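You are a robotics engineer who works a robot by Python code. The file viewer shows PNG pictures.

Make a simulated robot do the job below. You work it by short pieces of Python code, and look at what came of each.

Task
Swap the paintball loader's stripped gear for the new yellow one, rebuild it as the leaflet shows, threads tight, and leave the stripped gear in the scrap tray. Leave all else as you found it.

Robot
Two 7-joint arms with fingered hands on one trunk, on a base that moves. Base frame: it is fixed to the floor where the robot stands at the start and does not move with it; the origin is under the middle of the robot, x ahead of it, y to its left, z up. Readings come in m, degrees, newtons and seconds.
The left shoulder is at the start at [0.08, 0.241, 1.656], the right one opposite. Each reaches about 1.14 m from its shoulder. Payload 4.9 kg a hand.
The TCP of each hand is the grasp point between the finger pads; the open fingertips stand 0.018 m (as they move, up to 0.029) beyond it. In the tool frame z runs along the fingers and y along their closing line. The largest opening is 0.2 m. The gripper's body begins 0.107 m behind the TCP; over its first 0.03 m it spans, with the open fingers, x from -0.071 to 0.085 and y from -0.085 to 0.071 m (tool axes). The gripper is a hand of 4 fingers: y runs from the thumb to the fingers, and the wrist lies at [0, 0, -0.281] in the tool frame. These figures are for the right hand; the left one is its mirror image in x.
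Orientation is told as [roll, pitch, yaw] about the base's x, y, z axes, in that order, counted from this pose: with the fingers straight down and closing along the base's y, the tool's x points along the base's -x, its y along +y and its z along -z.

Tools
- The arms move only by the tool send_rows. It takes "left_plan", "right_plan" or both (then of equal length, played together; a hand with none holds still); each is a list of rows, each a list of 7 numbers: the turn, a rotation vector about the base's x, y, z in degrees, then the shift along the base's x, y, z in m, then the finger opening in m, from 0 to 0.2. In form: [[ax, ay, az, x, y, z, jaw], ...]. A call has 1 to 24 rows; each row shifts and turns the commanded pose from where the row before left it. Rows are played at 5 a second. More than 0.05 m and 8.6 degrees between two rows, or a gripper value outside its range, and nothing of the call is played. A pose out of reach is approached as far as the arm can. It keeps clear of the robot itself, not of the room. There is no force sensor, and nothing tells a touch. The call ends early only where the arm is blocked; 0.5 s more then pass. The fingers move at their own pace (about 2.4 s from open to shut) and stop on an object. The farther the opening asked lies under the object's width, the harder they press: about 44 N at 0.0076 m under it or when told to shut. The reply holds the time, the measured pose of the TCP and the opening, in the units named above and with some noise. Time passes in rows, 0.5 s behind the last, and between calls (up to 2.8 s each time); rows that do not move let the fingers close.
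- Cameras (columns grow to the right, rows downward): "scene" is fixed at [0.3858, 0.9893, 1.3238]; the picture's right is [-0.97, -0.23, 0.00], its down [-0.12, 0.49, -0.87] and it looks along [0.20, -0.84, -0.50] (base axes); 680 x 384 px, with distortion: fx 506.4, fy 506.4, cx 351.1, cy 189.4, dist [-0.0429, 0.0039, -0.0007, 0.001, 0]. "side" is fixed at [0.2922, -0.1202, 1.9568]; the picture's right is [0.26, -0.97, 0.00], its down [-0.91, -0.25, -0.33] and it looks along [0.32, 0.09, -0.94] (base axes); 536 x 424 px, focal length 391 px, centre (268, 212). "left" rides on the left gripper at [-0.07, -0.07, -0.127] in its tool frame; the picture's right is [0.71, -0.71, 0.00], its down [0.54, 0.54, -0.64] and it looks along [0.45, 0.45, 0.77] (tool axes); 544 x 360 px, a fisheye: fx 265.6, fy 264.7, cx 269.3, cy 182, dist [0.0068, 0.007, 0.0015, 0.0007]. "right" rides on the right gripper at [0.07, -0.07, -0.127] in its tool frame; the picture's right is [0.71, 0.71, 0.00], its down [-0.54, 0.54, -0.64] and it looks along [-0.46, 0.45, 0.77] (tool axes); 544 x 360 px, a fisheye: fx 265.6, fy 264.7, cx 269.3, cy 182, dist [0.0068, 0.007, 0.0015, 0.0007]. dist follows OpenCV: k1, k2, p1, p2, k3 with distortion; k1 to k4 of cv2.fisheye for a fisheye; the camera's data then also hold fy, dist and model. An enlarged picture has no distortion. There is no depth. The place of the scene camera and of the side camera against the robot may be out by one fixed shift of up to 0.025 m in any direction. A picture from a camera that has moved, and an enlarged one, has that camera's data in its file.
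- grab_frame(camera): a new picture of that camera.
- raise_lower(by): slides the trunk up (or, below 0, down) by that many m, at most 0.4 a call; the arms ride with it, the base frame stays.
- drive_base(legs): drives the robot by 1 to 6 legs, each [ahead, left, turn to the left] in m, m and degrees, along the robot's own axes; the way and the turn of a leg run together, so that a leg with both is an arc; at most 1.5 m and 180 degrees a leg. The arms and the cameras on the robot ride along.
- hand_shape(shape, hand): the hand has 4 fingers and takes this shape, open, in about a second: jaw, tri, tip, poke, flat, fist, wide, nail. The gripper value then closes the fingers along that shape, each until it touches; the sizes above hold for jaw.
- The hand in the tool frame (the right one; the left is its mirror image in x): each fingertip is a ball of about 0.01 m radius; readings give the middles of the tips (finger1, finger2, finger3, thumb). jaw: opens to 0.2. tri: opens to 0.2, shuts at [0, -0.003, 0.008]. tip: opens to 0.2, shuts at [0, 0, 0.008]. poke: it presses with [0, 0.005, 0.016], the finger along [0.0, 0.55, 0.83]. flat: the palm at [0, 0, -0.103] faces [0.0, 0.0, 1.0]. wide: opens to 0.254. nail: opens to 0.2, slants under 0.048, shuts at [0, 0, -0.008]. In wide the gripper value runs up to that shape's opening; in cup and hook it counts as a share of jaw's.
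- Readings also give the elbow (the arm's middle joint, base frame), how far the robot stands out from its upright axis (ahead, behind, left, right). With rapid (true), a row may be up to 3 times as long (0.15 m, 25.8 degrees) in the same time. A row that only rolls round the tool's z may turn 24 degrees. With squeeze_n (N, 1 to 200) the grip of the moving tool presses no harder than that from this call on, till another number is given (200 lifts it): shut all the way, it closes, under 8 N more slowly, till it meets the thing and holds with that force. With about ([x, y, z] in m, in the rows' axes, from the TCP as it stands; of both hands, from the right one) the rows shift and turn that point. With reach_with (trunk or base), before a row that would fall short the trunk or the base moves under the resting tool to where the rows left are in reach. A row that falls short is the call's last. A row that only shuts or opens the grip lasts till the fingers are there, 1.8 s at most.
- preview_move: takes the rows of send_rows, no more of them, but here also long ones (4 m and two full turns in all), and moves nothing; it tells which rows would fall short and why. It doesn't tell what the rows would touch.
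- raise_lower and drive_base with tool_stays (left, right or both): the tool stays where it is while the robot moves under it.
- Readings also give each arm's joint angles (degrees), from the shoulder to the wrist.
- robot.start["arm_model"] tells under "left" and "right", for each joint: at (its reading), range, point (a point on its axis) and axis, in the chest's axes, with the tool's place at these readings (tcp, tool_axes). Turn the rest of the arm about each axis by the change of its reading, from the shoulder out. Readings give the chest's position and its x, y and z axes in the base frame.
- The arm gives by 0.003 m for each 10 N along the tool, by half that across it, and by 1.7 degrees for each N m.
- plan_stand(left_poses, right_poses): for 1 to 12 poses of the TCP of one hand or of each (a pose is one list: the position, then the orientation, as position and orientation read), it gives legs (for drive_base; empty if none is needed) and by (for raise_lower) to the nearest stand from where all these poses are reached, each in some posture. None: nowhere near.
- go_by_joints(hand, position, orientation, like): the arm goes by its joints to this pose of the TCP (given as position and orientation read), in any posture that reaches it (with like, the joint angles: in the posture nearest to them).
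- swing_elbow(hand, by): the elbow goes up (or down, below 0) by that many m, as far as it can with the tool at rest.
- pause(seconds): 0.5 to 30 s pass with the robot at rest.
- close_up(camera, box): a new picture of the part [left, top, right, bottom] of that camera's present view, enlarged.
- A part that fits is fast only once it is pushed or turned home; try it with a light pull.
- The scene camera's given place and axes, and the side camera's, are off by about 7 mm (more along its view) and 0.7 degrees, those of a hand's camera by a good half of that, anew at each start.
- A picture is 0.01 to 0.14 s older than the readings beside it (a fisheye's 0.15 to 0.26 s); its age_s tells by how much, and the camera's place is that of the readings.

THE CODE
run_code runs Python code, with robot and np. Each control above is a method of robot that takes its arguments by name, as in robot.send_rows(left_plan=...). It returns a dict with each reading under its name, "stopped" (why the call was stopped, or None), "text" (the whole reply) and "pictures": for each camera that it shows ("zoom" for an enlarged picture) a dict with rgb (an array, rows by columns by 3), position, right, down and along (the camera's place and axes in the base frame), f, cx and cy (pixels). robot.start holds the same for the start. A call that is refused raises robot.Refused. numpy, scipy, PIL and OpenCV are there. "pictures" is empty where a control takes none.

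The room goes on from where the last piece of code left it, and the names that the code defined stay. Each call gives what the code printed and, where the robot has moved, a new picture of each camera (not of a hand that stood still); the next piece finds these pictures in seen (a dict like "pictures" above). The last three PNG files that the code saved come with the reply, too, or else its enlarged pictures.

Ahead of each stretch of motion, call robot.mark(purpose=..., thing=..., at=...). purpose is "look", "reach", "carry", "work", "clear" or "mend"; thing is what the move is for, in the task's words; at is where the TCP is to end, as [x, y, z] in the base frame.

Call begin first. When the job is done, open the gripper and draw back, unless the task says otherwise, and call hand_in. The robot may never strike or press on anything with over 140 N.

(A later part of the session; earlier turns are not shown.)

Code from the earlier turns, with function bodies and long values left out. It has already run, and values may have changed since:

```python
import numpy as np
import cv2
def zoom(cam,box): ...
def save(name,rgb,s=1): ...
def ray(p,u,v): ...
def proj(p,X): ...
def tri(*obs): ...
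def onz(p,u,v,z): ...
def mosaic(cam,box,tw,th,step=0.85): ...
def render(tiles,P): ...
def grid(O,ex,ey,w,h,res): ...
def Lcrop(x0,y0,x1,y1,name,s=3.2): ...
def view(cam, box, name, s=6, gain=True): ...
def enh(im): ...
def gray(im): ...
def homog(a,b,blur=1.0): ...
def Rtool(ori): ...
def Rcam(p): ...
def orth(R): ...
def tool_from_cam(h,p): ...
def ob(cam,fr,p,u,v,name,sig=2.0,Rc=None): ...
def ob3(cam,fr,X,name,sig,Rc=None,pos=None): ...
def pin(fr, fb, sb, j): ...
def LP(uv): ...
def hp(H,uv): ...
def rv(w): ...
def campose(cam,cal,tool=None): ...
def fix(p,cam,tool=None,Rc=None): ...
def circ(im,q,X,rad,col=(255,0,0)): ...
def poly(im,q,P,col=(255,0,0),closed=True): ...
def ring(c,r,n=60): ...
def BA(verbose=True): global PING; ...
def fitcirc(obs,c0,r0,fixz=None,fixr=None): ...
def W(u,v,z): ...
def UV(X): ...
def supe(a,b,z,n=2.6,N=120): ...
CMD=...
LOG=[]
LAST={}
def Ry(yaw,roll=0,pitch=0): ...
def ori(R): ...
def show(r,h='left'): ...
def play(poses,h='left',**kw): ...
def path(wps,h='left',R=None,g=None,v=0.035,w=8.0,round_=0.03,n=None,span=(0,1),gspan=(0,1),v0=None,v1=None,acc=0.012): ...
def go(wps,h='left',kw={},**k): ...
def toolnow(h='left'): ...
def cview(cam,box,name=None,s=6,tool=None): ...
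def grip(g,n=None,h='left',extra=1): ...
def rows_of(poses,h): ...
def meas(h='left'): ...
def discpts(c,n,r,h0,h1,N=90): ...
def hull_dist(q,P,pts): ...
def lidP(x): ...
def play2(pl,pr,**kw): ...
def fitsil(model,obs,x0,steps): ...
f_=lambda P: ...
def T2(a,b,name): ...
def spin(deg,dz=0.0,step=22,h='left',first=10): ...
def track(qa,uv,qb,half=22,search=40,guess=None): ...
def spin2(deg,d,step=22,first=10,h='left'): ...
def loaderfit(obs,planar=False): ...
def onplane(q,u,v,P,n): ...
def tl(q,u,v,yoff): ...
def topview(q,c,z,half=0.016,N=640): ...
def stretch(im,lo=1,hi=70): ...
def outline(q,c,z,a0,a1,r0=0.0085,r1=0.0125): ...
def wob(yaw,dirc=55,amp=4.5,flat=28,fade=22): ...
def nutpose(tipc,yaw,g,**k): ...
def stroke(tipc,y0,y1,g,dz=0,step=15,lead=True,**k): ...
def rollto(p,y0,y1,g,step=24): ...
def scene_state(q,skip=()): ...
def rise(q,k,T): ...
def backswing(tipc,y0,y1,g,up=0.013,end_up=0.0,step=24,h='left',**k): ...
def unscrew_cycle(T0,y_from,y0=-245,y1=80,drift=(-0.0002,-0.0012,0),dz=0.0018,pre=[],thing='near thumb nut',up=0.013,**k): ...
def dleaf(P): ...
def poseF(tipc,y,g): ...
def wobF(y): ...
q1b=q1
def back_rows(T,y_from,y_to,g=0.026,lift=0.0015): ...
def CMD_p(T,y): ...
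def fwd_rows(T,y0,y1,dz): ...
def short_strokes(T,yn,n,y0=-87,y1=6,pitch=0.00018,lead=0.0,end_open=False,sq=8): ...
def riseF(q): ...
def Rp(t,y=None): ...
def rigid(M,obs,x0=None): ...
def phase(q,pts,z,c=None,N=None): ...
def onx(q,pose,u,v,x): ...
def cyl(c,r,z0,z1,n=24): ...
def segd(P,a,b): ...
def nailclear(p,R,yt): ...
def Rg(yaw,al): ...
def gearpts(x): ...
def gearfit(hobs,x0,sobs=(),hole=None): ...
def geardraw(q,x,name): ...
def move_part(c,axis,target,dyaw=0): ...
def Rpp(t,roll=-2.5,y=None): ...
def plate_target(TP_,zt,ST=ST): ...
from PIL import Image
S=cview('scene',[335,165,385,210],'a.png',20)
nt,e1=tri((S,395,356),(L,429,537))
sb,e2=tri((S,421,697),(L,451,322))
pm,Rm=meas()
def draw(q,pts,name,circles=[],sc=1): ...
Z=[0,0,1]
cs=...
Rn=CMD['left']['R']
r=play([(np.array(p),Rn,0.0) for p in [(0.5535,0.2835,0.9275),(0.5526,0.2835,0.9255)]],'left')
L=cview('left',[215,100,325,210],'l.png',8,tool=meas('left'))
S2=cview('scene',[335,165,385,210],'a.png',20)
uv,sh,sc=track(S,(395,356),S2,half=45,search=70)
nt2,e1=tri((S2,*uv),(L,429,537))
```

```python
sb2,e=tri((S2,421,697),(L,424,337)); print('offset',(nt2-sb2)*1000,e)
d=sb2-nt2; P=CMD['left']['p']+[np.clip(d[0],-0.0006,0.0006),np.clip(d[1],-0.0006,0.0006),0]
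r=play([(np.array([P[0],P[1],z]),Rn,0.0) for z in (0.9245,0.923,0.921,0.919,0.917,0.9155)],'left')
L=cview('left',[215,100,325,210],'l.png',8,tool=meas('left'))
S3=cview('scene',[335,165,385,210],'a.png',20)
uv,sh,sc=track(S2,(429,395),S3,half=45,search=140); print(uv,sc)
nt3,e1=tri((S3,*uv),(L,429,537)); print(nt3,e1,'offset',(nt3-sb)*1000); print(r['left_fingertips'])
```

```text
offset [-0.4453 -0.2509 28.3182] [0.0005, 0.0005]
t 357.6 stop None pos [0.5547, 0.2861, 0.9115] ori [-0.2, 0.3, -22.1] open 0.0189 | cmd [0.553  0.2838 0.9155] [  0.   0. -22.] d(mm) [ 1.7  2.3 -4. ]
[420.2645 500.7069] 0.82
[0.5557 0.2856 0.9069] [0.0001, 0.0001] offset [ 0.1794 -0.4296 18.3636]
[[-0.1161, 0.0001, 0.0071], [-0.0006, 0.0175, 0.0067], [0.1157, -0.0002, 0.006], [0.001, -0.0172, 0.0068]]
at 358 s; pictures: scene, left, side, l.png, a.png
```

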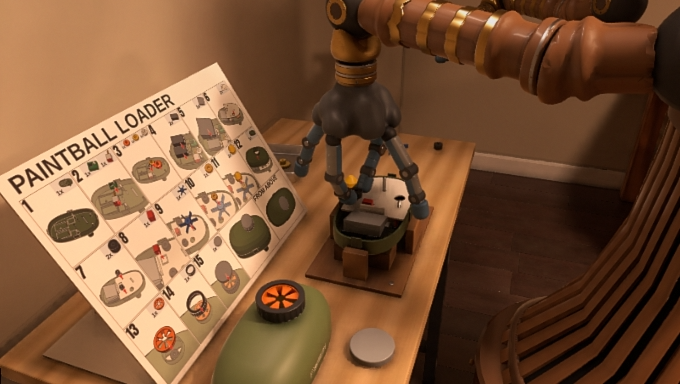

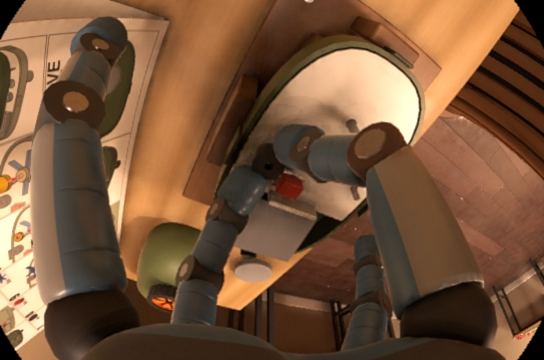

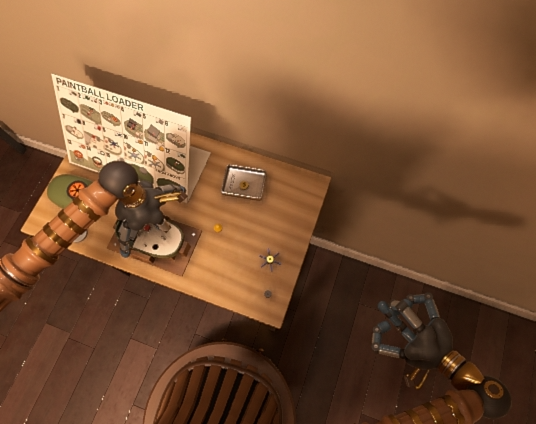

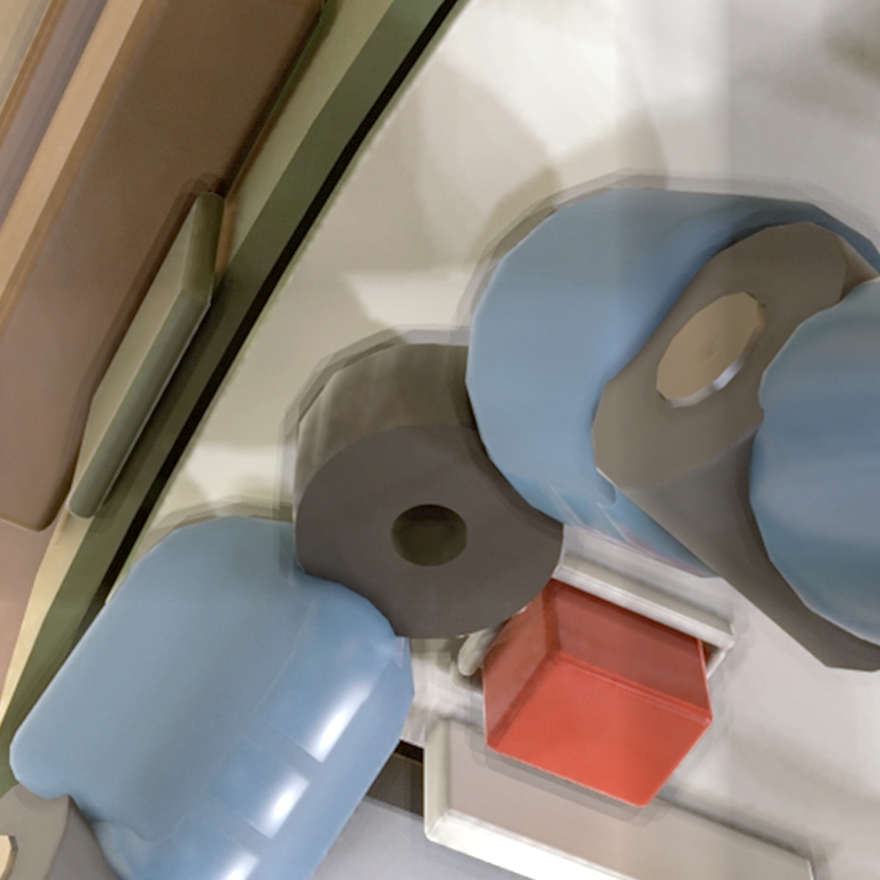

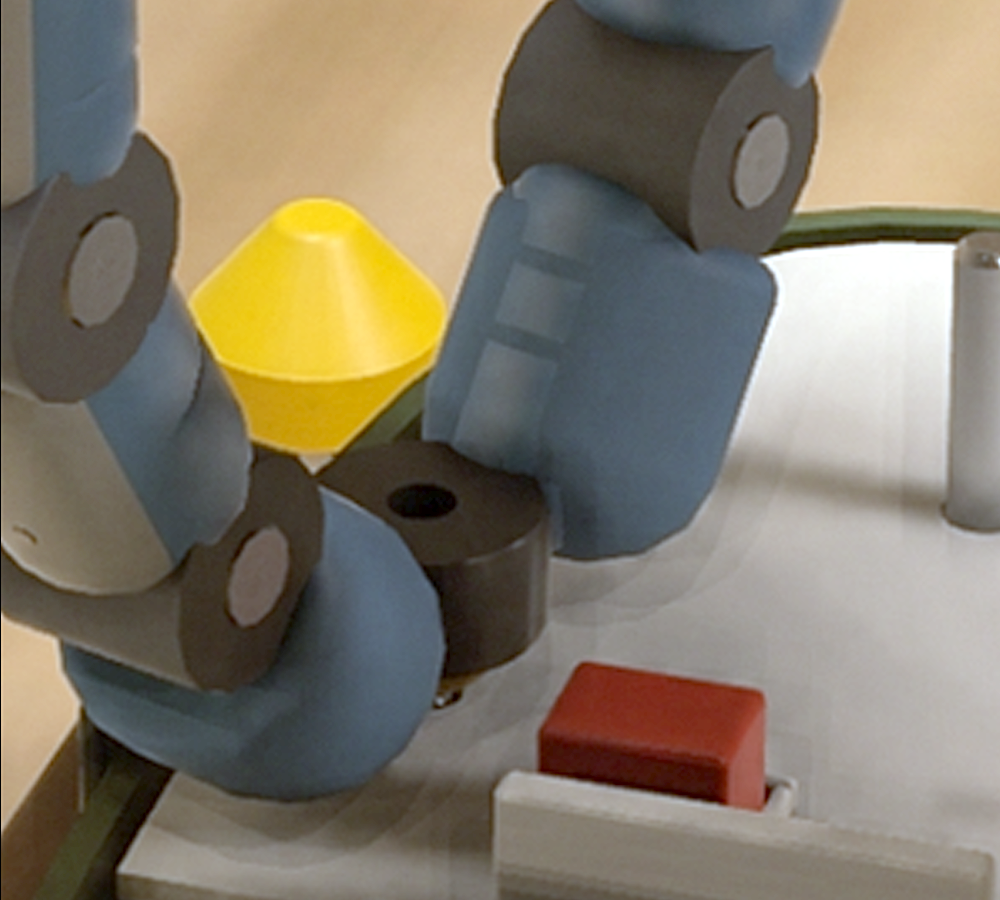

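```python
for uv in [(208,295),(88,515),(190,290),(72,505)]:
    p=onz(L,*uv,0.8948); print(p,(p-nt3)[:2]*1000,np.linalg.norm((p-nt3)[:2])*1000)
for uv in [(547,655),(487,745),(710,712),(640,803)]:
    p=onz(L,*uv,0.901); print('block',p,(p-nt3)[:2]*1000,np.linalg.norm((p-nt3)[:2])*1000)
# earlier strokes on this nut
for h,c,r_ in LOG:
    if h=='left' and abs(c['p'][0]-0.5567)<0.003 and abs(c['p'][1]-0.2835)<0.004 and c['p'][2]<0.92:
        print(r_['time_s'],c['p'],ori(c['R']).round(0),c['g'],r_['left_position'],r_['left_opening'],r_['left_fingertips'][1],r_['left_fingertips'][3])
```

```text
[0.5763 0.2795 0.8948] [20.6067 -6.1199] 21.496264430860133
[0.5784 0.3025 0.8948] [22.6811 16.8669] 28.265275621229176
[0.5777 0.2796 0.8948] [21.9897 -6.0106] 22.796398854440884
[0.5798 0.302  0.8948] [24.1606 16.4085] 29.205703612967913
block [0.5407 0.297  0.901 ] [-14.9414  11.3983] 18.792775617500084
block [0.5413 0.3077 0.901 ] [-14.3826  22.154 ] 26.413226551318722
block [0.5258 0.2974 0.901 ] [-29.8431  11.8045] 32.09289837336912
block [0.5266 0.3088 0.901 ] [-29.0232  23.2352] 37.178180948162826
175.5 [0.5566 0.2826 0.9135] [  0.   4. -86.] 0.026 [0.5558, 0.2852, 0.9134] 0.0263 [-0.0007, 0.0227, 0.0075] [0.0004, -0.0228, 0.0083]
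177.0 [0.5564 0.283  0.913 ] [  0.   4. -86.] 0.0 [0.5554, 0.2845, 0.9116] 0.018 [-0.0015, 0.0168, 0.0072] [-0.0003, -0.0169, 0.0075]
179.9 [0.556  0.2836 0.913 ] [-0. -3.  1.] 0.0 [0.556, 0.287, 0.9122] 0.0175 [-0.0005, 0.0174, 0.007] [-0.0003, -0.0169, 0.0075]
187.2 [0.556  0.2836 0.9133] [ 0. -3.  6.] 0.0 [0.5561, 0.286, 0.9118] 0.0182 [-0.0006, 0.0187, 0.007] [-0.0003, -0.0169, 0.0075]
191.1 [0.556  0.2836 0.9135] [ 0. -3.  6.] 0.0 [0.5557, 0.286, 0.9121] 0.0189 [-0.0006, 0.0187, 0.007] [0.0002, -0.0169, 0.0068]
193.2 [0.5564 0.283  0.9135] [ -0.   4. -87.] 0.026 [0.5553, 0.2865, 0.911] 0.0248 [0.0018, 0.02, 0.0073] [0.0005, -0.0219, 0.0083]
195.1 [0.5563 0.2838 0.9146] [ 0. -3.  6.] 0.0 [0.5551, 0.2863, 0.9112] 0.017 [0.0003, 0.0181, 0.0079] [0.0002, -0.016, 0.008]
202.6 [0.5563 0.2838 0.915 ] [ 0. -3.  6.] 0.0 [0.5561, 0.2873, 0.913] 0.0165 [0.0003, 0.0181, 0.0079] [0.0004, -0.0167, 0.0079]
210.1 [0.5563 0.2838 0.9153] [ 0. -3.  6.] 0.0 [0.5561, 0.2873, 0.9133] 0.0177 [0.0003, 0.0181, 0.0079] [0.0004, -0.0167, 0.0079]
214.0 [0.5563 0.2838 0.9155] [ 0. -3.  6.] 0.0 [0.5568, 0.2872, 0.9119] 0.0189 [0.0001, 0.017, 0.0073] [0.0001, -0.0181, 0.0071]
216.1 [0.5567 0.2832 0.9155] [ -0.   4. -85.] 0.026 [0.5566, 0.2864, 0.9128] 0.0248 [-0.0003, 0.0211, 0.0077] [-0.0007, -0.022, 0.0084]
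218.0 [0.5563 0.2835 0.9157] [ 0. -3.  6.] 0.0 [0.5571, 0.2862, 0.9124] 0.0174 [0.0003, 0.0177, 0.0069] [0.0002, -0.0154, 0.0074]
225.5 [0.5563 0.2835 0.916 ] [ 0. -3.  6.] 0.0 [0.557, 0.2867, 0.9128] 0.0174 [0.0002, 0.0184, 0.008] [0.0, -0.0166, 0.0071]
232.4 [0.5563 0.2835 0.9164] [ 0. -3.  6.] 0.0 [0.5567, 0.2851, 0.9134] 0.0175 [0.0002, 0.0184, 0.008] [0.0, -0.0167, 0.0081]
236.3 [0.5563 0.2835 0.9186] [ 0. -3.  6.] 0.0 [0.5569, 0.2862, 0.9154] 0.0172 [0.0002, 0.0184, 0.008] [0.0, -0.0167, 0.0081]
244.0 [0.5563 0.2835 0.9186] [ 0. -3.  6.] 0.0 [0.5572, 0.2844, 0.9148] 0.0164 [0.0005, 0.017, 0.0077] [0.0, -0.0167, 0.0081]
at 358 s; pictures: none, as the robot has not moved
```

```python
TF=np.array([0.5538,0.2839,0.9075])
robot.mark(purpose='work',thing='far thumb nut',at=[0.5555,0.286,0.912])
t0=CMD['left']['p']+CMD['left']['R']@np.array([0,0,0.008]); t1=np.array([0.5538,0.2845,0.9068])
ps=[poseF(t0+(t1-t0)*min(1,f*1.3),-22-63*f,0.0) for f in (0.06,0.25,0.5,0.75,1.0)]
r=play(ps,'left',rapid=True)
S4=cview('scene',[335,165,385,210],'a0.png',20); L=cview('left',[215,100,325,210],'l0.png',8,tool=meas('left'))
print(r['left_fingertips'])
```

```text
t 358.9 stop None pos [0.5551, 0.2866, 0.9115] ori [-0.4, 4.3, -85.2] open 0.019 | cmd [0.5538 0.2839 0.9148] [ -0.   4. -85.] d(mm) [ 1.3  2.7 -3.3]
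[[-0.1161, 0.0001, 0.0071], [0.0007, 0.0168, 0.0064], [0.1157, -0.0002, 0.006], [0.001, -0.0172, 0.0068]]
at 359 s; pictures: scene, left, side, a0.png, l0.png
```

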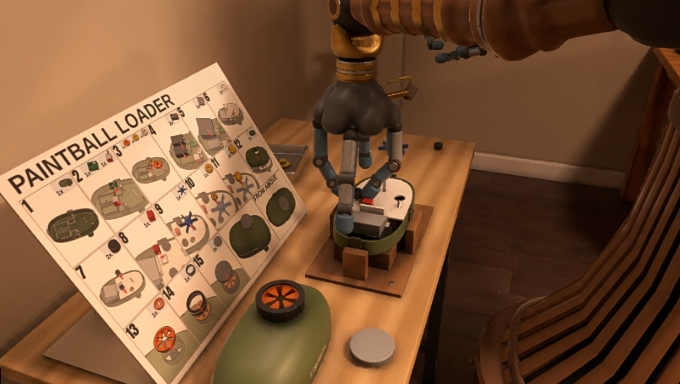

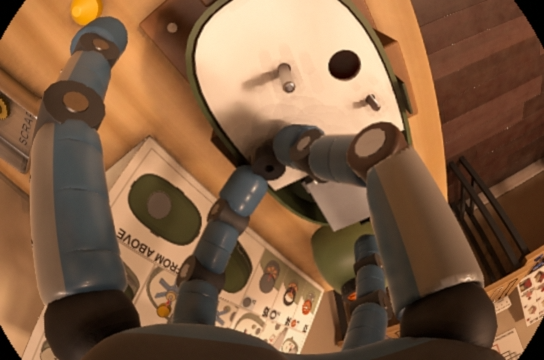

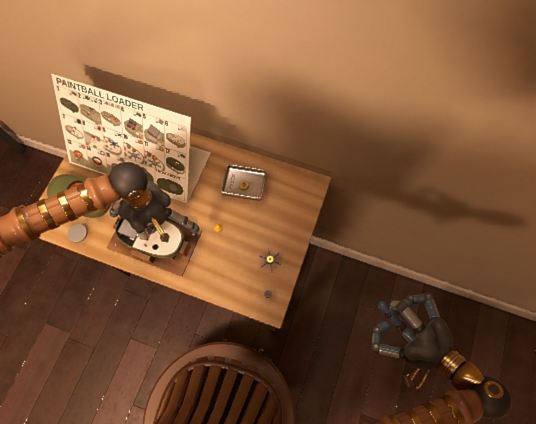

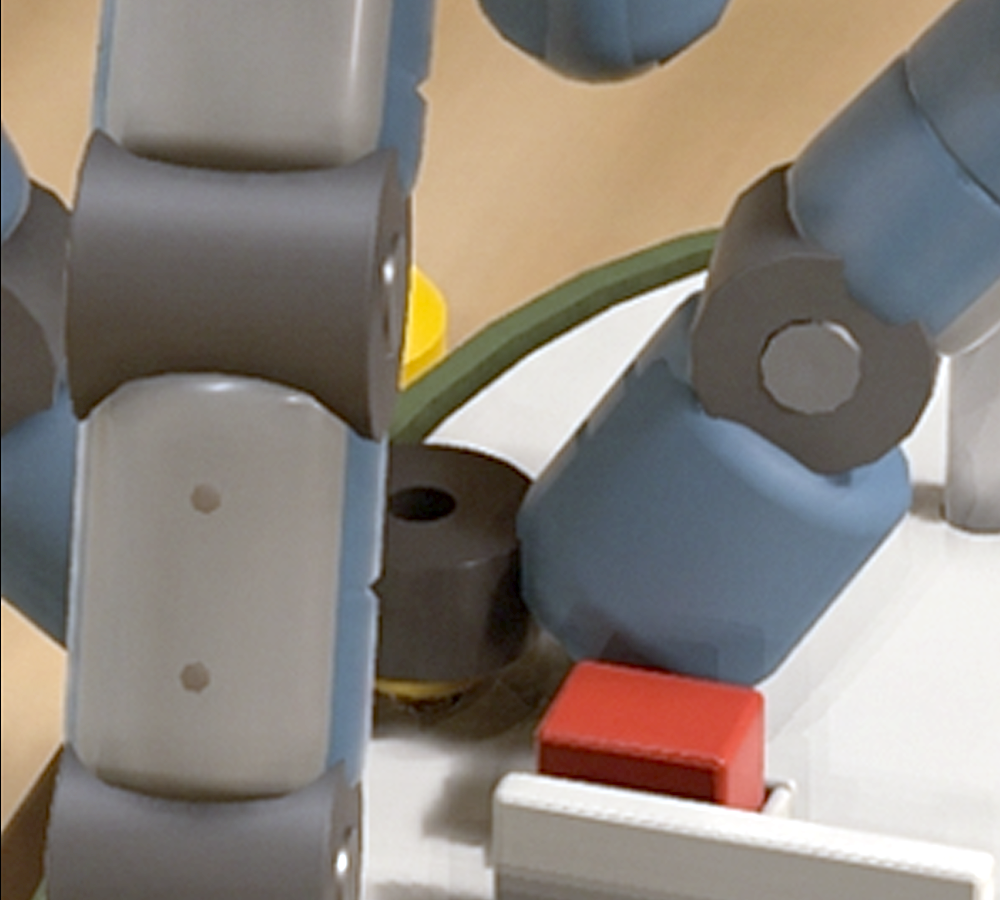

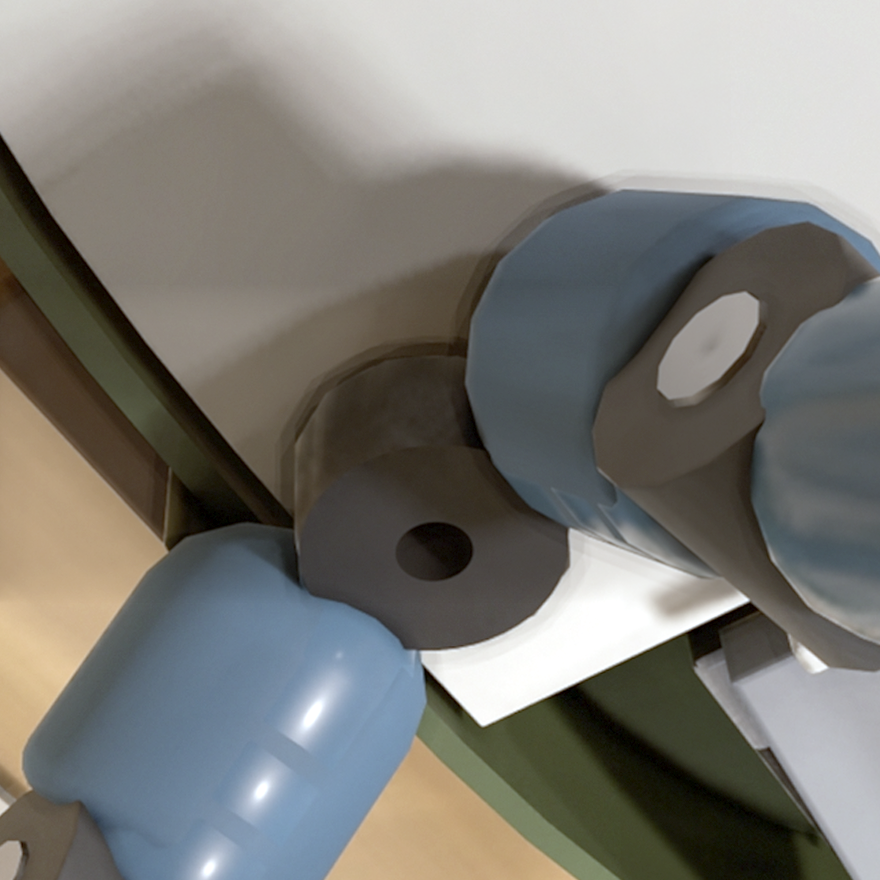

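```python
TF=np.array([0.554,0.2841,0.9072])
short_strokes(TF,-85,4,y0=6,y1=-85,pitch=0.0,lead=-0.0004)
S5=cview('scene',[335,165,385,210],'a.png',20); L=cview('left',[215,100,325,210],'l.png',8,tool=meas('left'))
def fsink(q):
    uv,sh,sc=track(S4,(440,500),q,half=40,search=50); uv2,sh2,sc2=track(S4,(620,790),q,half=50,search=30); uv3,sh3,sc3=track(S4,(430,690),q,half=34,search=40)
    print('nut top',sh.round(1),sc,'nut foot',sh3.round(1),sc3,'rib',sh2.round(1),sc2,'sunk mm',round(float(sh[1]-sh2[1])/10.8,2))
fsink(S5)
```

```text
t 366.4 stop None pos [0.5547, 0.2865, 0.9115] ori [0.2, 4.2, -85.1] open 0.0164 | cmd [0.554  0.2835 0.9148] [ -0.   4. -85.] d(mm) [ 0.7  3.  -3.3]
[0.0001, 0.0167, 0.0078] [0.0, -0.0168, 0.0082]
t 374.0 stop None pos [0.5551, 0.2866, 0.9112] ori [0.1, 4.3, -85.2] open 0.0164 | cmd [0.554  0.2835 0.9148] [ -0.   4. -85.] d(mm) [ 1.1  3.1 -3.6]
[0.0003, 0.0155, 0.0068] [0.0004, -0.0175, 0.0079]
nut top [13.4  8.2] 0.94 nut foot [-6.9  5.8] 0.59 rib [-23.5   0.1] 0.95 sunk mm 0.75
at 374 s; pictures: scene, side, a.png, l.png
```

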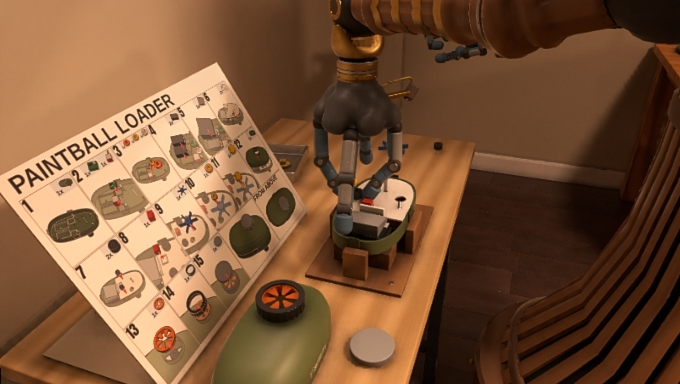

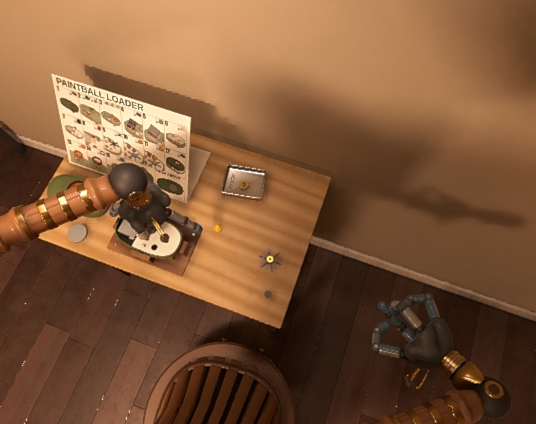

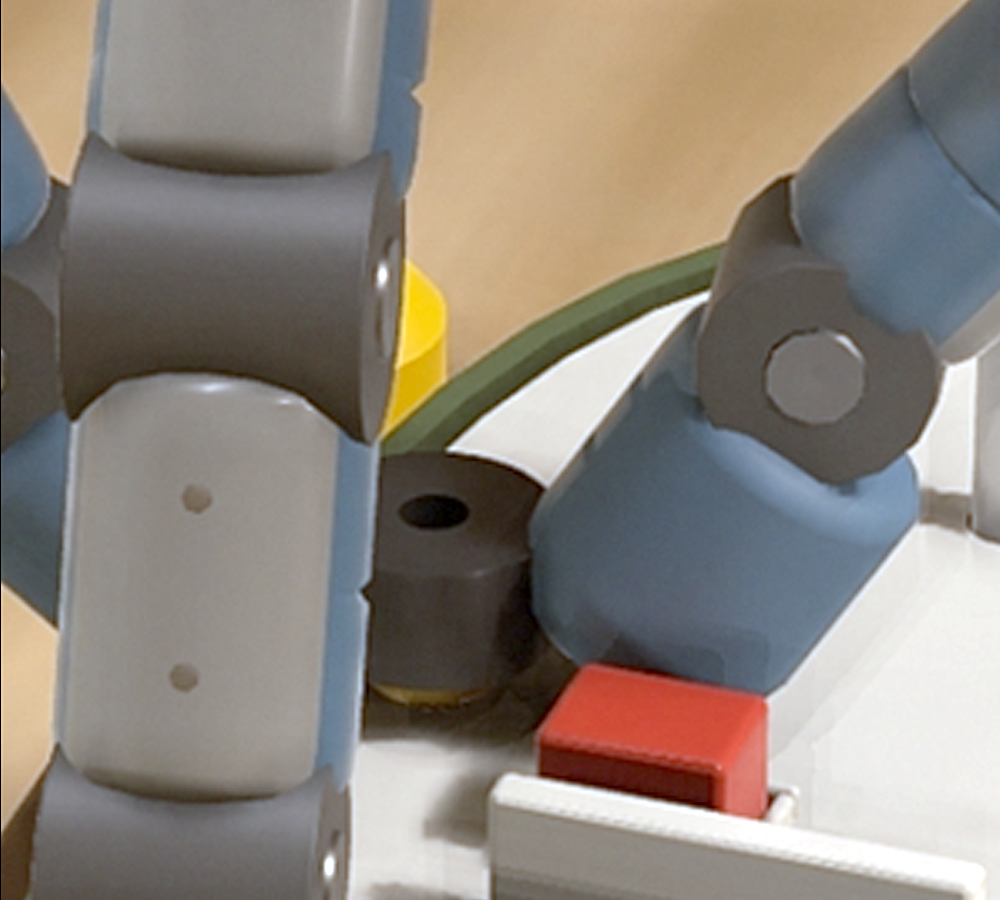

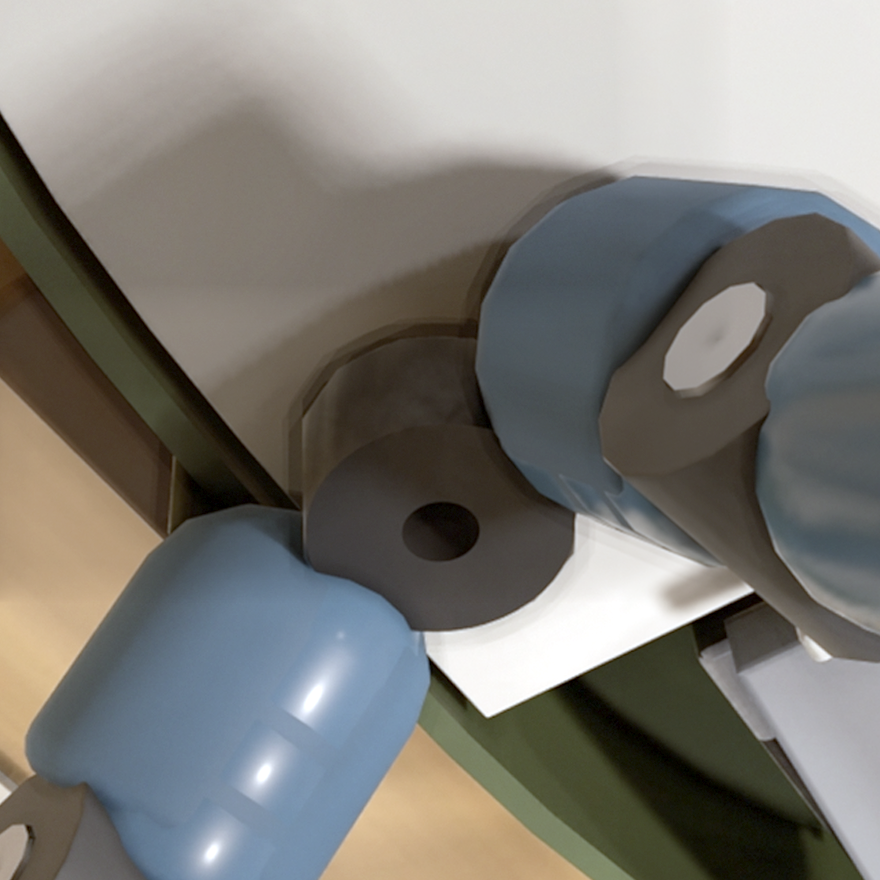

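```python
TF=np.array([0.5534,0.2841,0.9072])
short_strokes(TF,-85,8,y0=6,y1=-85,pitch=0.0,lead=-0.0004)
S6=cview('scene',[335,165,385,210],'a.png',20); L=cview('left',[215,100,325,210],'l.png',8,tool=meas('left'))
fsink(S6)
A=cview('scene',[330,160,440,260],'b.png',10)
```

```text
t 381.9 stop None pos [0.5533, 0.2863, 0.9121] ori [0.0, 4.3, -85.1] open 0.0158 | cmd [0.5534 0.2835 0.9148] [ -0.   4. -85.] d(mm) [-0.1  2.8 -2.7]
[-0.0006, 0.0163, 0.0091] [0.0, -0.0171, 0.0079]
t 389.4 stop None pos [0.5531, 0.2866, 0.9124] ori [0.1, 4.4, -85.0] open 0.0125 | cmd [0.5534 0.2835 0.9148] [ -0.   4. -85.] d(mm) [-0.3  3.1 -2.4]
[0.0012, 0.0163, 0.0082] [-0.0003, -0.0167, 0.0101]
t 397.3 stop None pos [0.553, 0.2867, 0.9122] ori [0.2, 4.3, -85.3] open 0.0149 | cmd [0.5534 0.2835 0.9148] [ -0.   4. -85.] d(mm) [-0.4  3.2 -2.6]
[0.0021, 0.0172, 0.0084] [-0.0002, -0.0163, 0.0082]
t 404.7 stop None pos [0.5542, 0.2886, 0.9109] ori [-0.1, 4.1, -84.9] open 0.0171 | cmd [0.5534 0.2835 0.9148] [ -0.   4. -85.] d(mm) [ 0.8  5.1 -3.9]
[0.0004, 0.0171, 0.0087] [0.0005, -0.0181, 0.0066]
nut top [13.8 25.7] 0.91 nut foot [ 2.3 26.3] 0.35 rib [-11.4   3.1] 0.96 sunk mm 2.09
at 405 s; pictures: scene, side, a.png, l.png, b.png
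```

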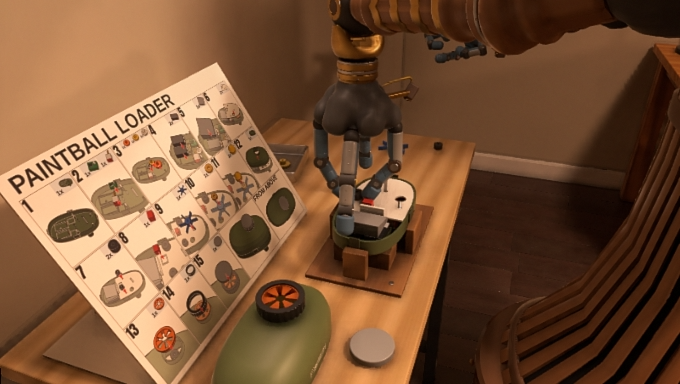

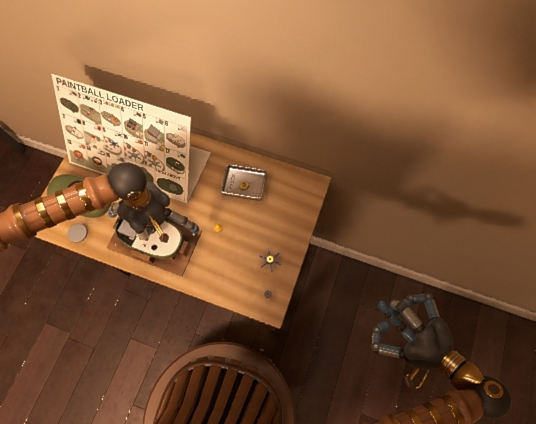

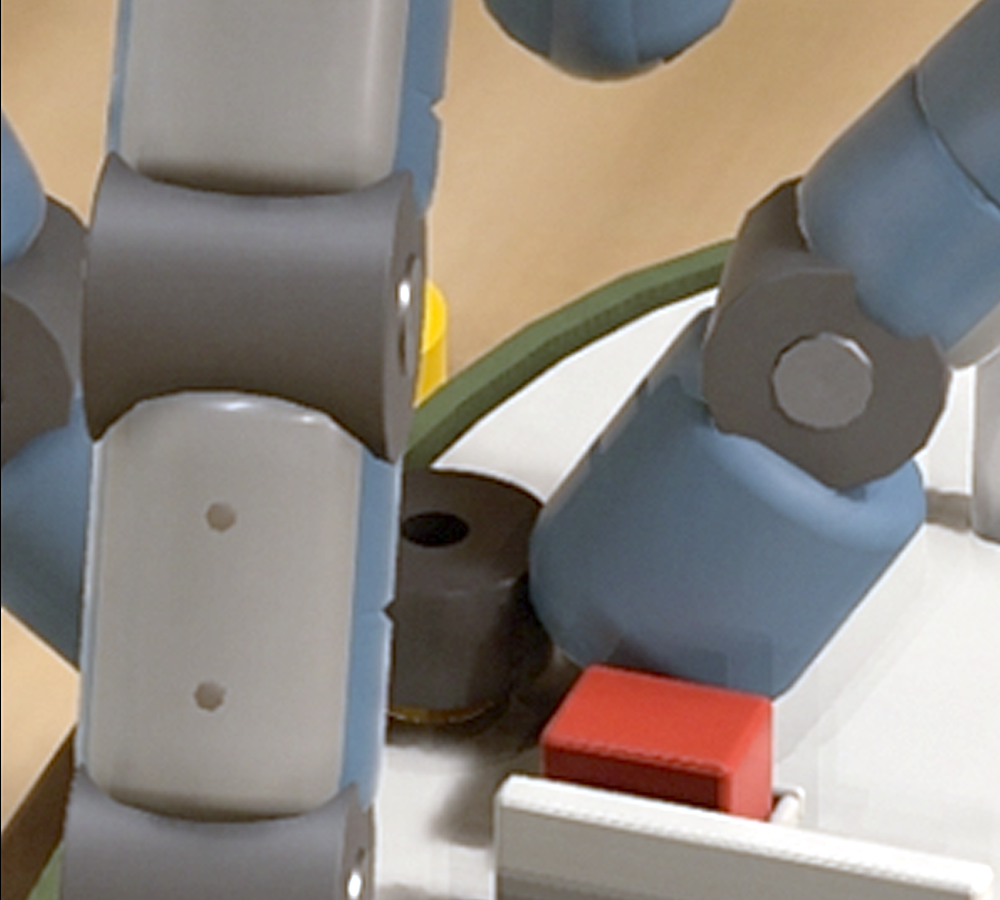

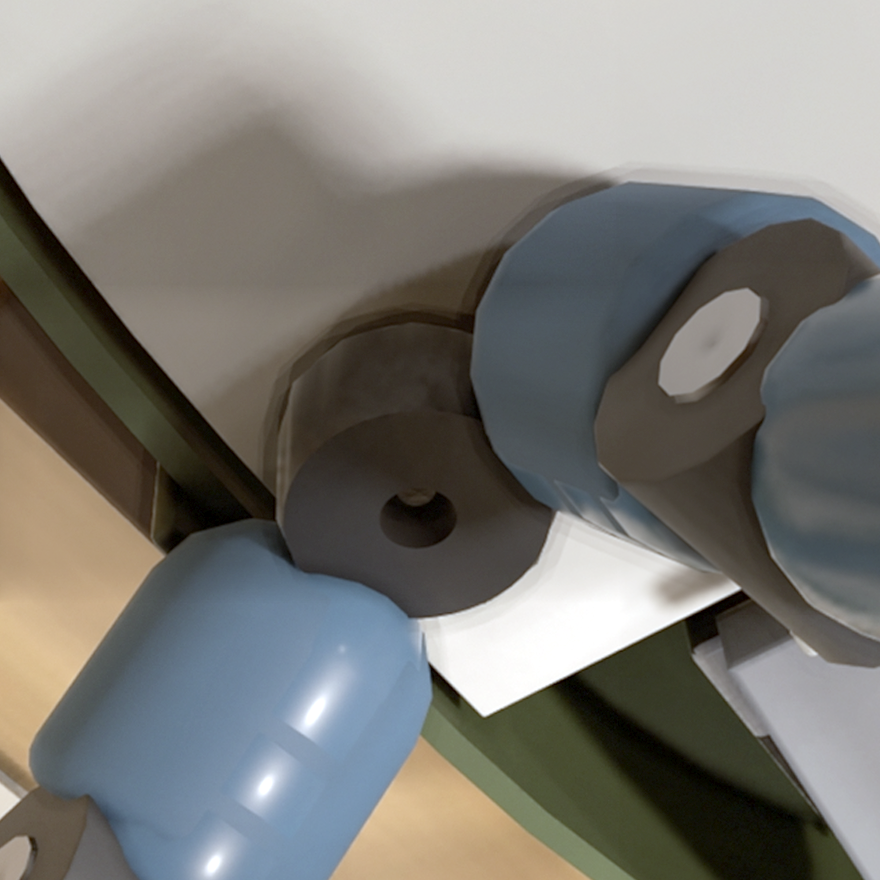

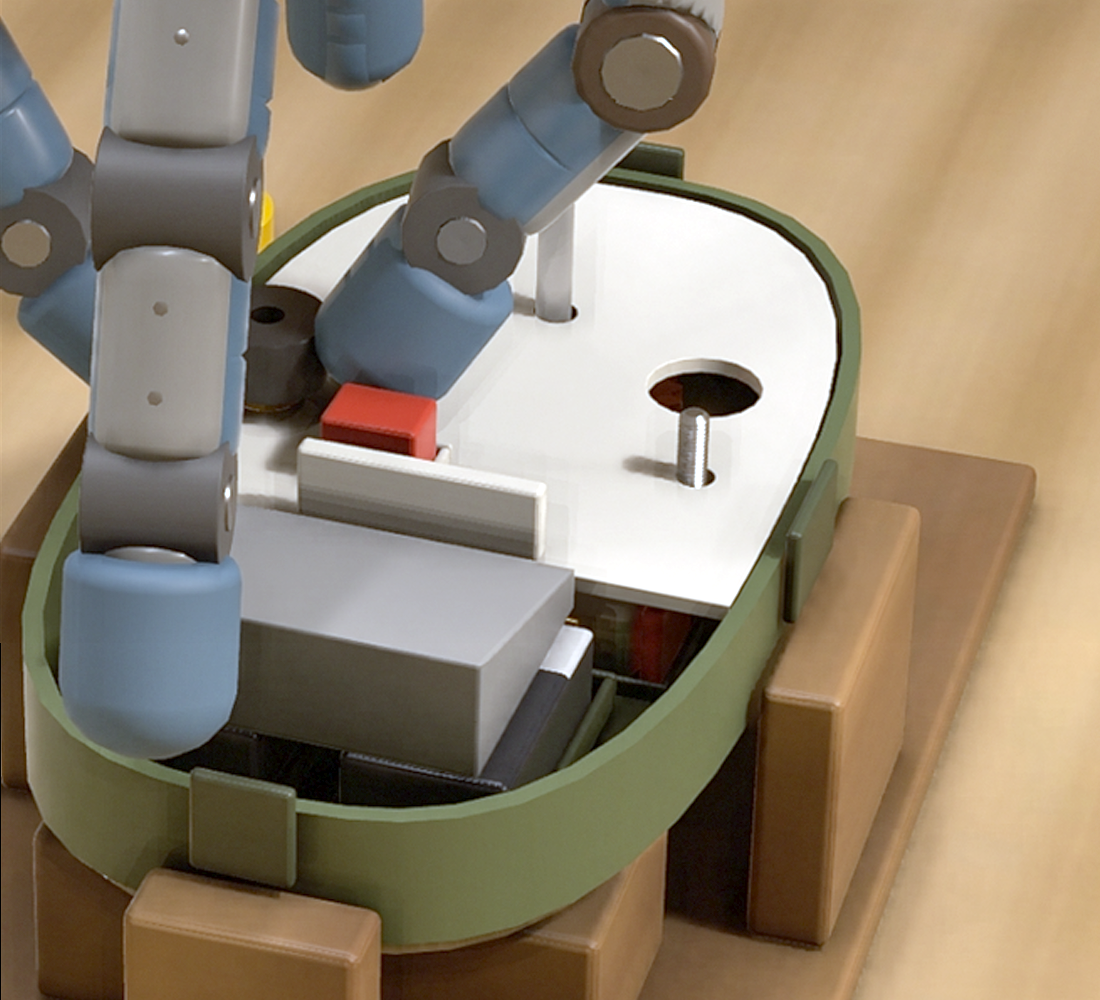

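```python
riseF(A)
TF=np.array([0.5536,0.2839,0.9070])
short_strokes(TF,-85,4,y0=6,y1=-85,pitch=0.0,lead=-0.0003)
S7=cview('scene',[335,165,385,210],'a.png',20); L=cview('left',[215,100,325,210],'l.png',8,tool=meas('left'))
fsink(S7)
A=cview('scene',[330,160,440,260],None,10); riseF(A)
Image.fromarray(q1b['rgb']).save('b.png')
```

```text
nut [ 6.2 -5.6] 0.7 stud [-0.4 12. ] 0.83 block [-1.6  1. ] 0.83 (5.4 px per mm)
t 411.8 stop None pos [0.5546, 0.2882, 0.9115] ori [-0.1, 4.3, -84.9] open 0.0147 | cmd [0.5536 0.2833 0.9147] [ -0.   4. -85.] d(mm) [ 1.   4.9 -3.2]
[0.0004, 0.0171, 0.0087] [-0.0006, -0.0168, 0.0081]
t 419.7 stop None pos [0.5535, 0.2901, 0.9091] ori [-0.1, 4.2, -85.3] open 0.0167 | cmd [0.5536 0.2833 0.9147] [ -0.   4. -85.] d(mm) [-0.1  6.8 -5.6]
[0.0022, 0.0146, 0.0069] [0.0001, -0.016, 0.0063]
nut top [18.5 20.6] 0.89 nut foot [13.1  5.8] 0.35 rib [30.   3.1] 0.86 sunk mm 1.62
nut [ 8.9 -8. ] 0.67 stud [-0.   9.5] 0.77 block [-2.6 -2.9] 0.68 (5.4 px per mm)
at 420 s; pictures: scene, side, a.png, l.png, b.png
```

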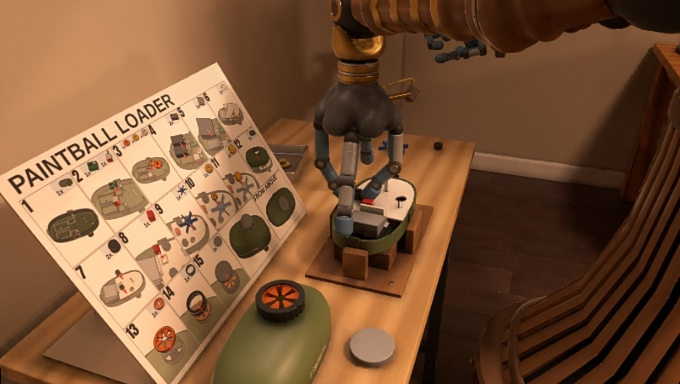

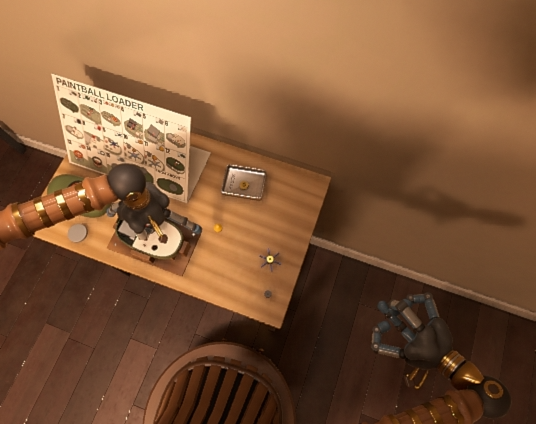

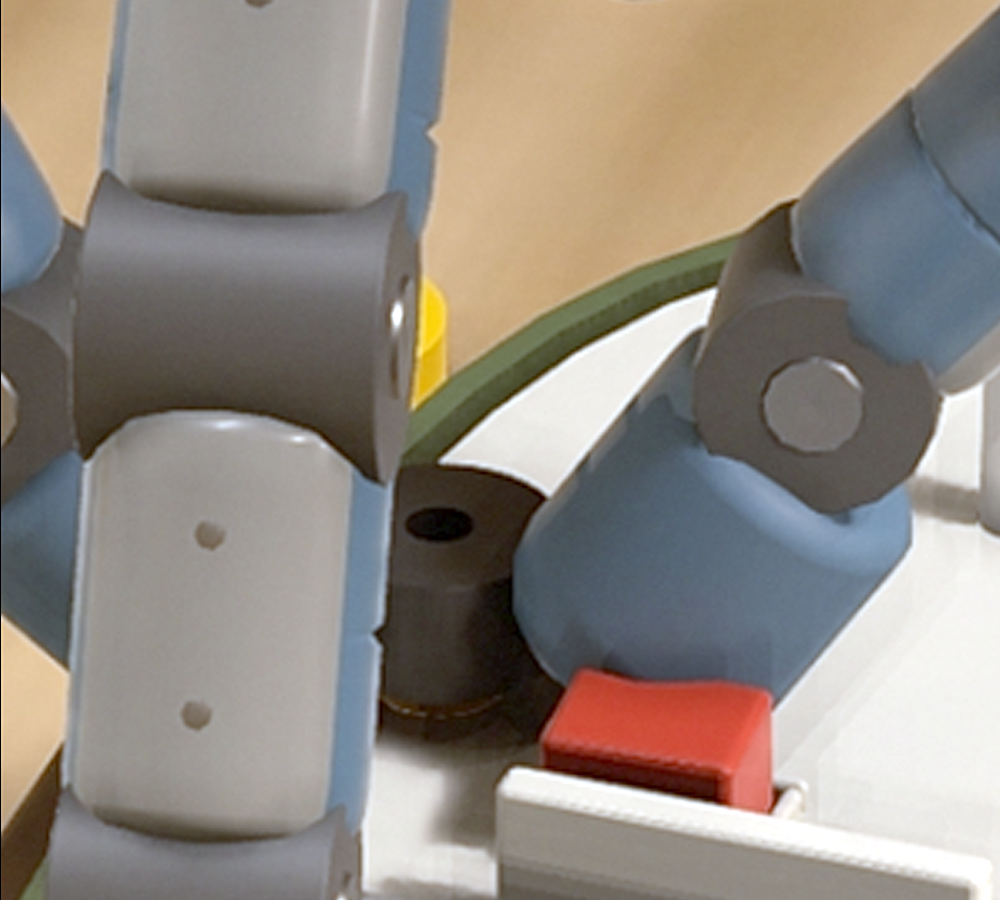

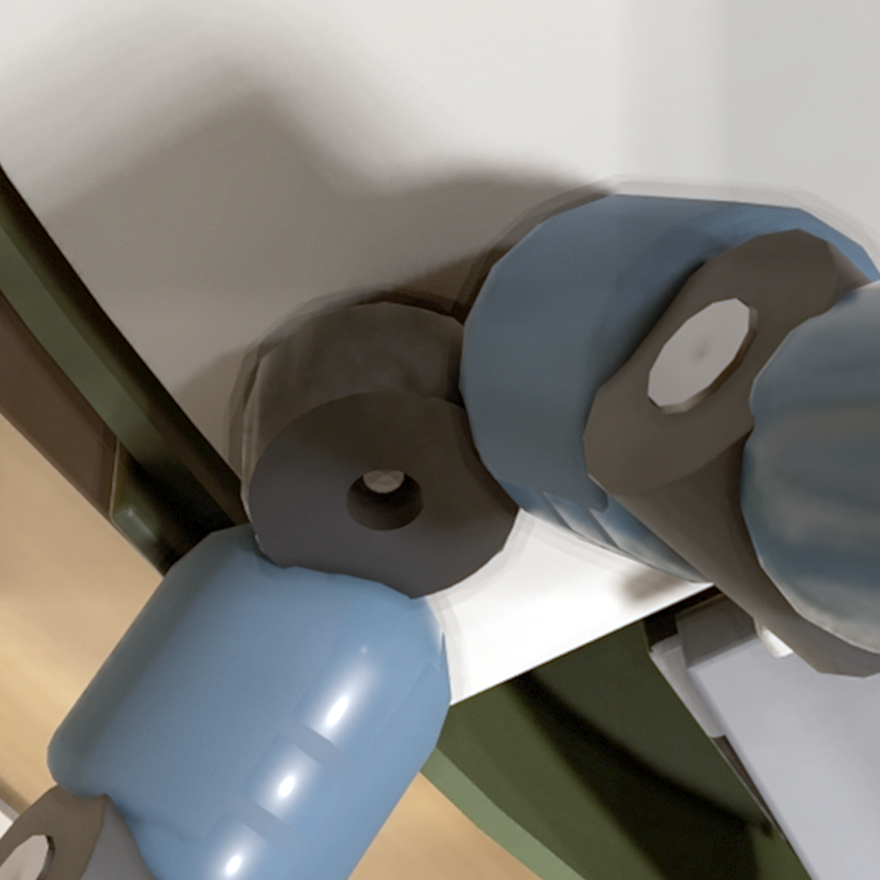

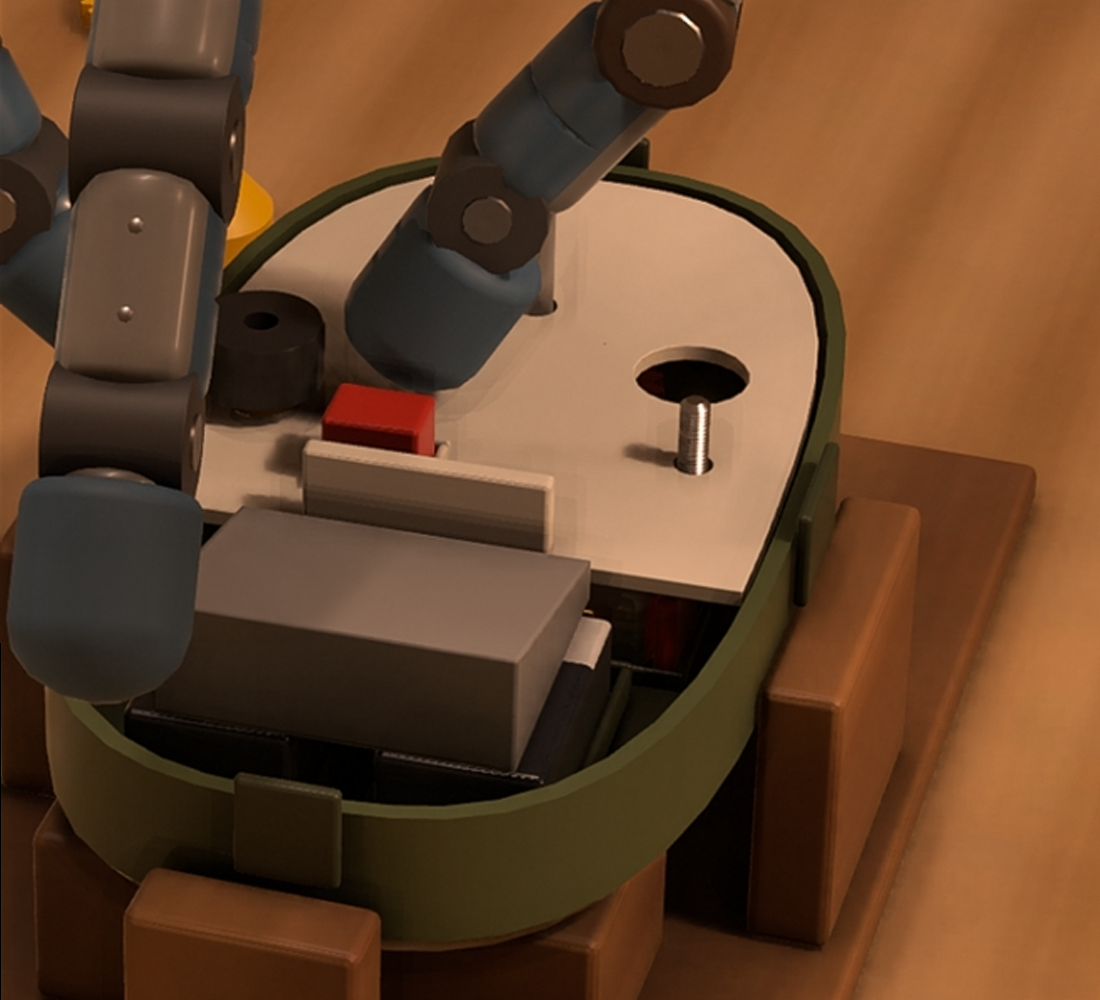

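```python
for h,c,r_ in LOG[-14:]:
    print(r_['time_s'],c['p'],r_['left_position'],r_['left_joint angles'],r_['left_elbow'],r_.get('chest position'),r_.get('robot x, y, heading'))
print(LAST['text'])
```

```text
349.6 [0.5655 0.027  0.858 ] [0.5667, 0.0296, 0.8541] [34.9, 29.9, -87.2, 85.7, 30.0, -87.6, 105.8] [0.2879, 0.3358, 1.189] [0.0042, -0.0006, 1.576] [-0.0003, -0.0005, -0.1]
352.2 [0.5643 0.0283 0.8455] [0.5643, 0.032, 0.8418] [35.0, 29.8, -88.1, 84.2, 30.1, -85.8, 105.7] [0.2884, 0.3333, 1.1915] [0.0042, -0.0006, 1.5764] [-0.0003, -0.0005, -0.1]
355.4 [0.5548 0.2835 0.929 ] [0.5567, 0.2864, 0.9254] [75.3, 34.0, -98.8, 102.6, 33.8, -95.7, 96.9] [0.1823, 0.4693, 1.1984] [0.0044, 0.0007, 1.5751] [-0.0003, -0.0005, -0.1]
356.1 [0.5526 0.2835 0.9255] [0.5547, 0.2872, 0.9216] [76.0, 33.8, -99.5, 102.6, 33.5, -95.4, 96.8] [0.1808, 0.4667, 1.1994] [0.0042, 0.0008, 1.5751] [-0.0003, -0.0005, -0.1]
357.6 [0.553  0.2838 0.9155] [0.5547, 0.2861, 0.9115] [75.9, 33.4, -99.8, 101.3, 33.0, -94.3, 96.4] [0.1778, 0.4634, 1.1984] [0.0043, 0.0008, 1.5752] [-0.0003, -0.0005, -0.1]
358.9 [0.5538 0.2839 0.9148] [0.5551, 0.2866, 0.9115] [66.7, 49.7, -109.9, 101.1, 43.7, -85.9, 49.8] [0.2449, 0.5285, 1.2755] [0.0043, 0.0008, 1.5763] [-0.0003, -0.0005, -0.1]
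366.4 [0.554  0.2835 0.9148] [0.5547, 0.2865, 0.9115] [67.3, 49.3, -110.1, 101.4, 42.9, -85.7, 49.7] [0.2446, 0.5322, 1.2755] [0.0039, 0.0006, 1.5758] [-0.0003, -0.0005, -0.1]
374.0 [0.554  0.2835 0.9148] [0.5551, 0.2866, 0.9112] [66.8, 50.1, -110.5, 101.2, 43.6, -85.2, 50.2] [0.2468, 0.5338, 1.2787] [0.0038, -0.0006, 1.5769] [-0.0003, -0.0005, -0.1]
381.9 [0.5534 0.2835 0.9148] [0.5533, 0.2863, 0.9121] [67.0, 49.9, -110.6, 101.3, 43.6, -85.2, 50.3] [0.2453, 0.5337, 1.2781] [0.004, -0.0006, 1.5772] [-0.0003, -0.0005, -0.1]
389.4 [0.5534 0.2835 0.9148] [0.5531, 0.2866, 0.9124] [66.7, 50.5, -110.9, 101.5, 43.8, -85.0, 51.0] [0.2437, 0.5339, 1.2814] [0.0036, -0.0007, 1.5767] [-0.0003, -0.0005, -0.1]
397.3 [0.5534 0.2835 0.9148] [0.553, 0.2867, 0.9122] [66.4, 51.3, -111.5, 101.7, 44.4, -84.3, 51.3] [0.2518, 0.5363, 1.2831] [0.0044, 0.0003, 1.5759] [-0.0003, -0.0005, -0.1]
404.7 [0.5534 0.2835 0.9148] [0.5542, 0.2886, 0.9109] [66.4, 51.2, -111.4, 101.4, 44.6, -84.3, 51.4] [0.2499, 0.5387, 1.2858] [0.0061, -0.0002, 1.5759] [-0.0003, -0.0005, -0.1]
411.8 [0.5536 0.2833 0.9147] [0.5546, 0.2882, 0.9115] [66.1, 51.8, -111.7, 101.5, 44.8, -84.1, 52.1] [0.2538, 0.5408, 1.2874] [0.0037, 0.0004, 1.5749] [-0.0003, -0.0005, -0.1]
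419.7 [0.5536 0.2833 0.9147] [0.5535, 0.2901, 0.9091] [66.3, 52.1, -112.1, 101.5, 45.1, -83.5, 51.6] [0.2524, 0.5432, 1.2862] [0.0046, 0.0015, 1.5759] [-0.0003, -0.0005, -0.1]
time_s: 419.7
left_position: [0.5535, 0.2901, 0.9091]
left_orientation: [-0.1, 4.2, -85.3]
left_opening: 0.0167
left_shape: tip
left_fingertips: [[-0.1274, 0.0, 0.0009], [0.0022, 0.0146, 0.0069], [0.1196, -0.0007, 0.0051], [0.0001, -0.016, 0.0063]]
left_joint angles: [66.3, 52.1, -112.1, 101.5, 45.1, -83.5, 51.6]
left_elbow: [0.2524, 0.5432, 1.2862]
right_position: [0.4786, -0.3758, 0.9515]
right_orientation: [64.9, 0.0, -35.1]
right_opening: 0.0001
right_shape: poke
right_fingertips: [[0.0339, -0.0008, -0.0386], [-0.0001, 0.0348, -0.0389], [-0.0339, -0.0003, -0.039], [0.0006, -0.0004, 0.0078]]
right_joint angles: [86.0, -4.1, -29.6, 91.7, 60.7, -108.3, -101.3]
right_elbow: [0.1022, -0.2443, 1.1278]
left joints allow a turn about the tool's z of: [250.0, -160.0]
trunk travel left (down, up): [-0.594, 0.246]
robot x, y, heading: [-0.0003, -0.0005, -0.1]
stands out: [0.626, 0.3, 0.632, 0.646]
chest position: [0.0046, 0.0015, 1.5759]
chest axes: [[1.0, 0.0001, -0.003], [-0.0001, 1.0, -0.0008], [0.003, 0.0009, 1.0]]
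at 420 s; pictures: none, as the robot has not moved
```

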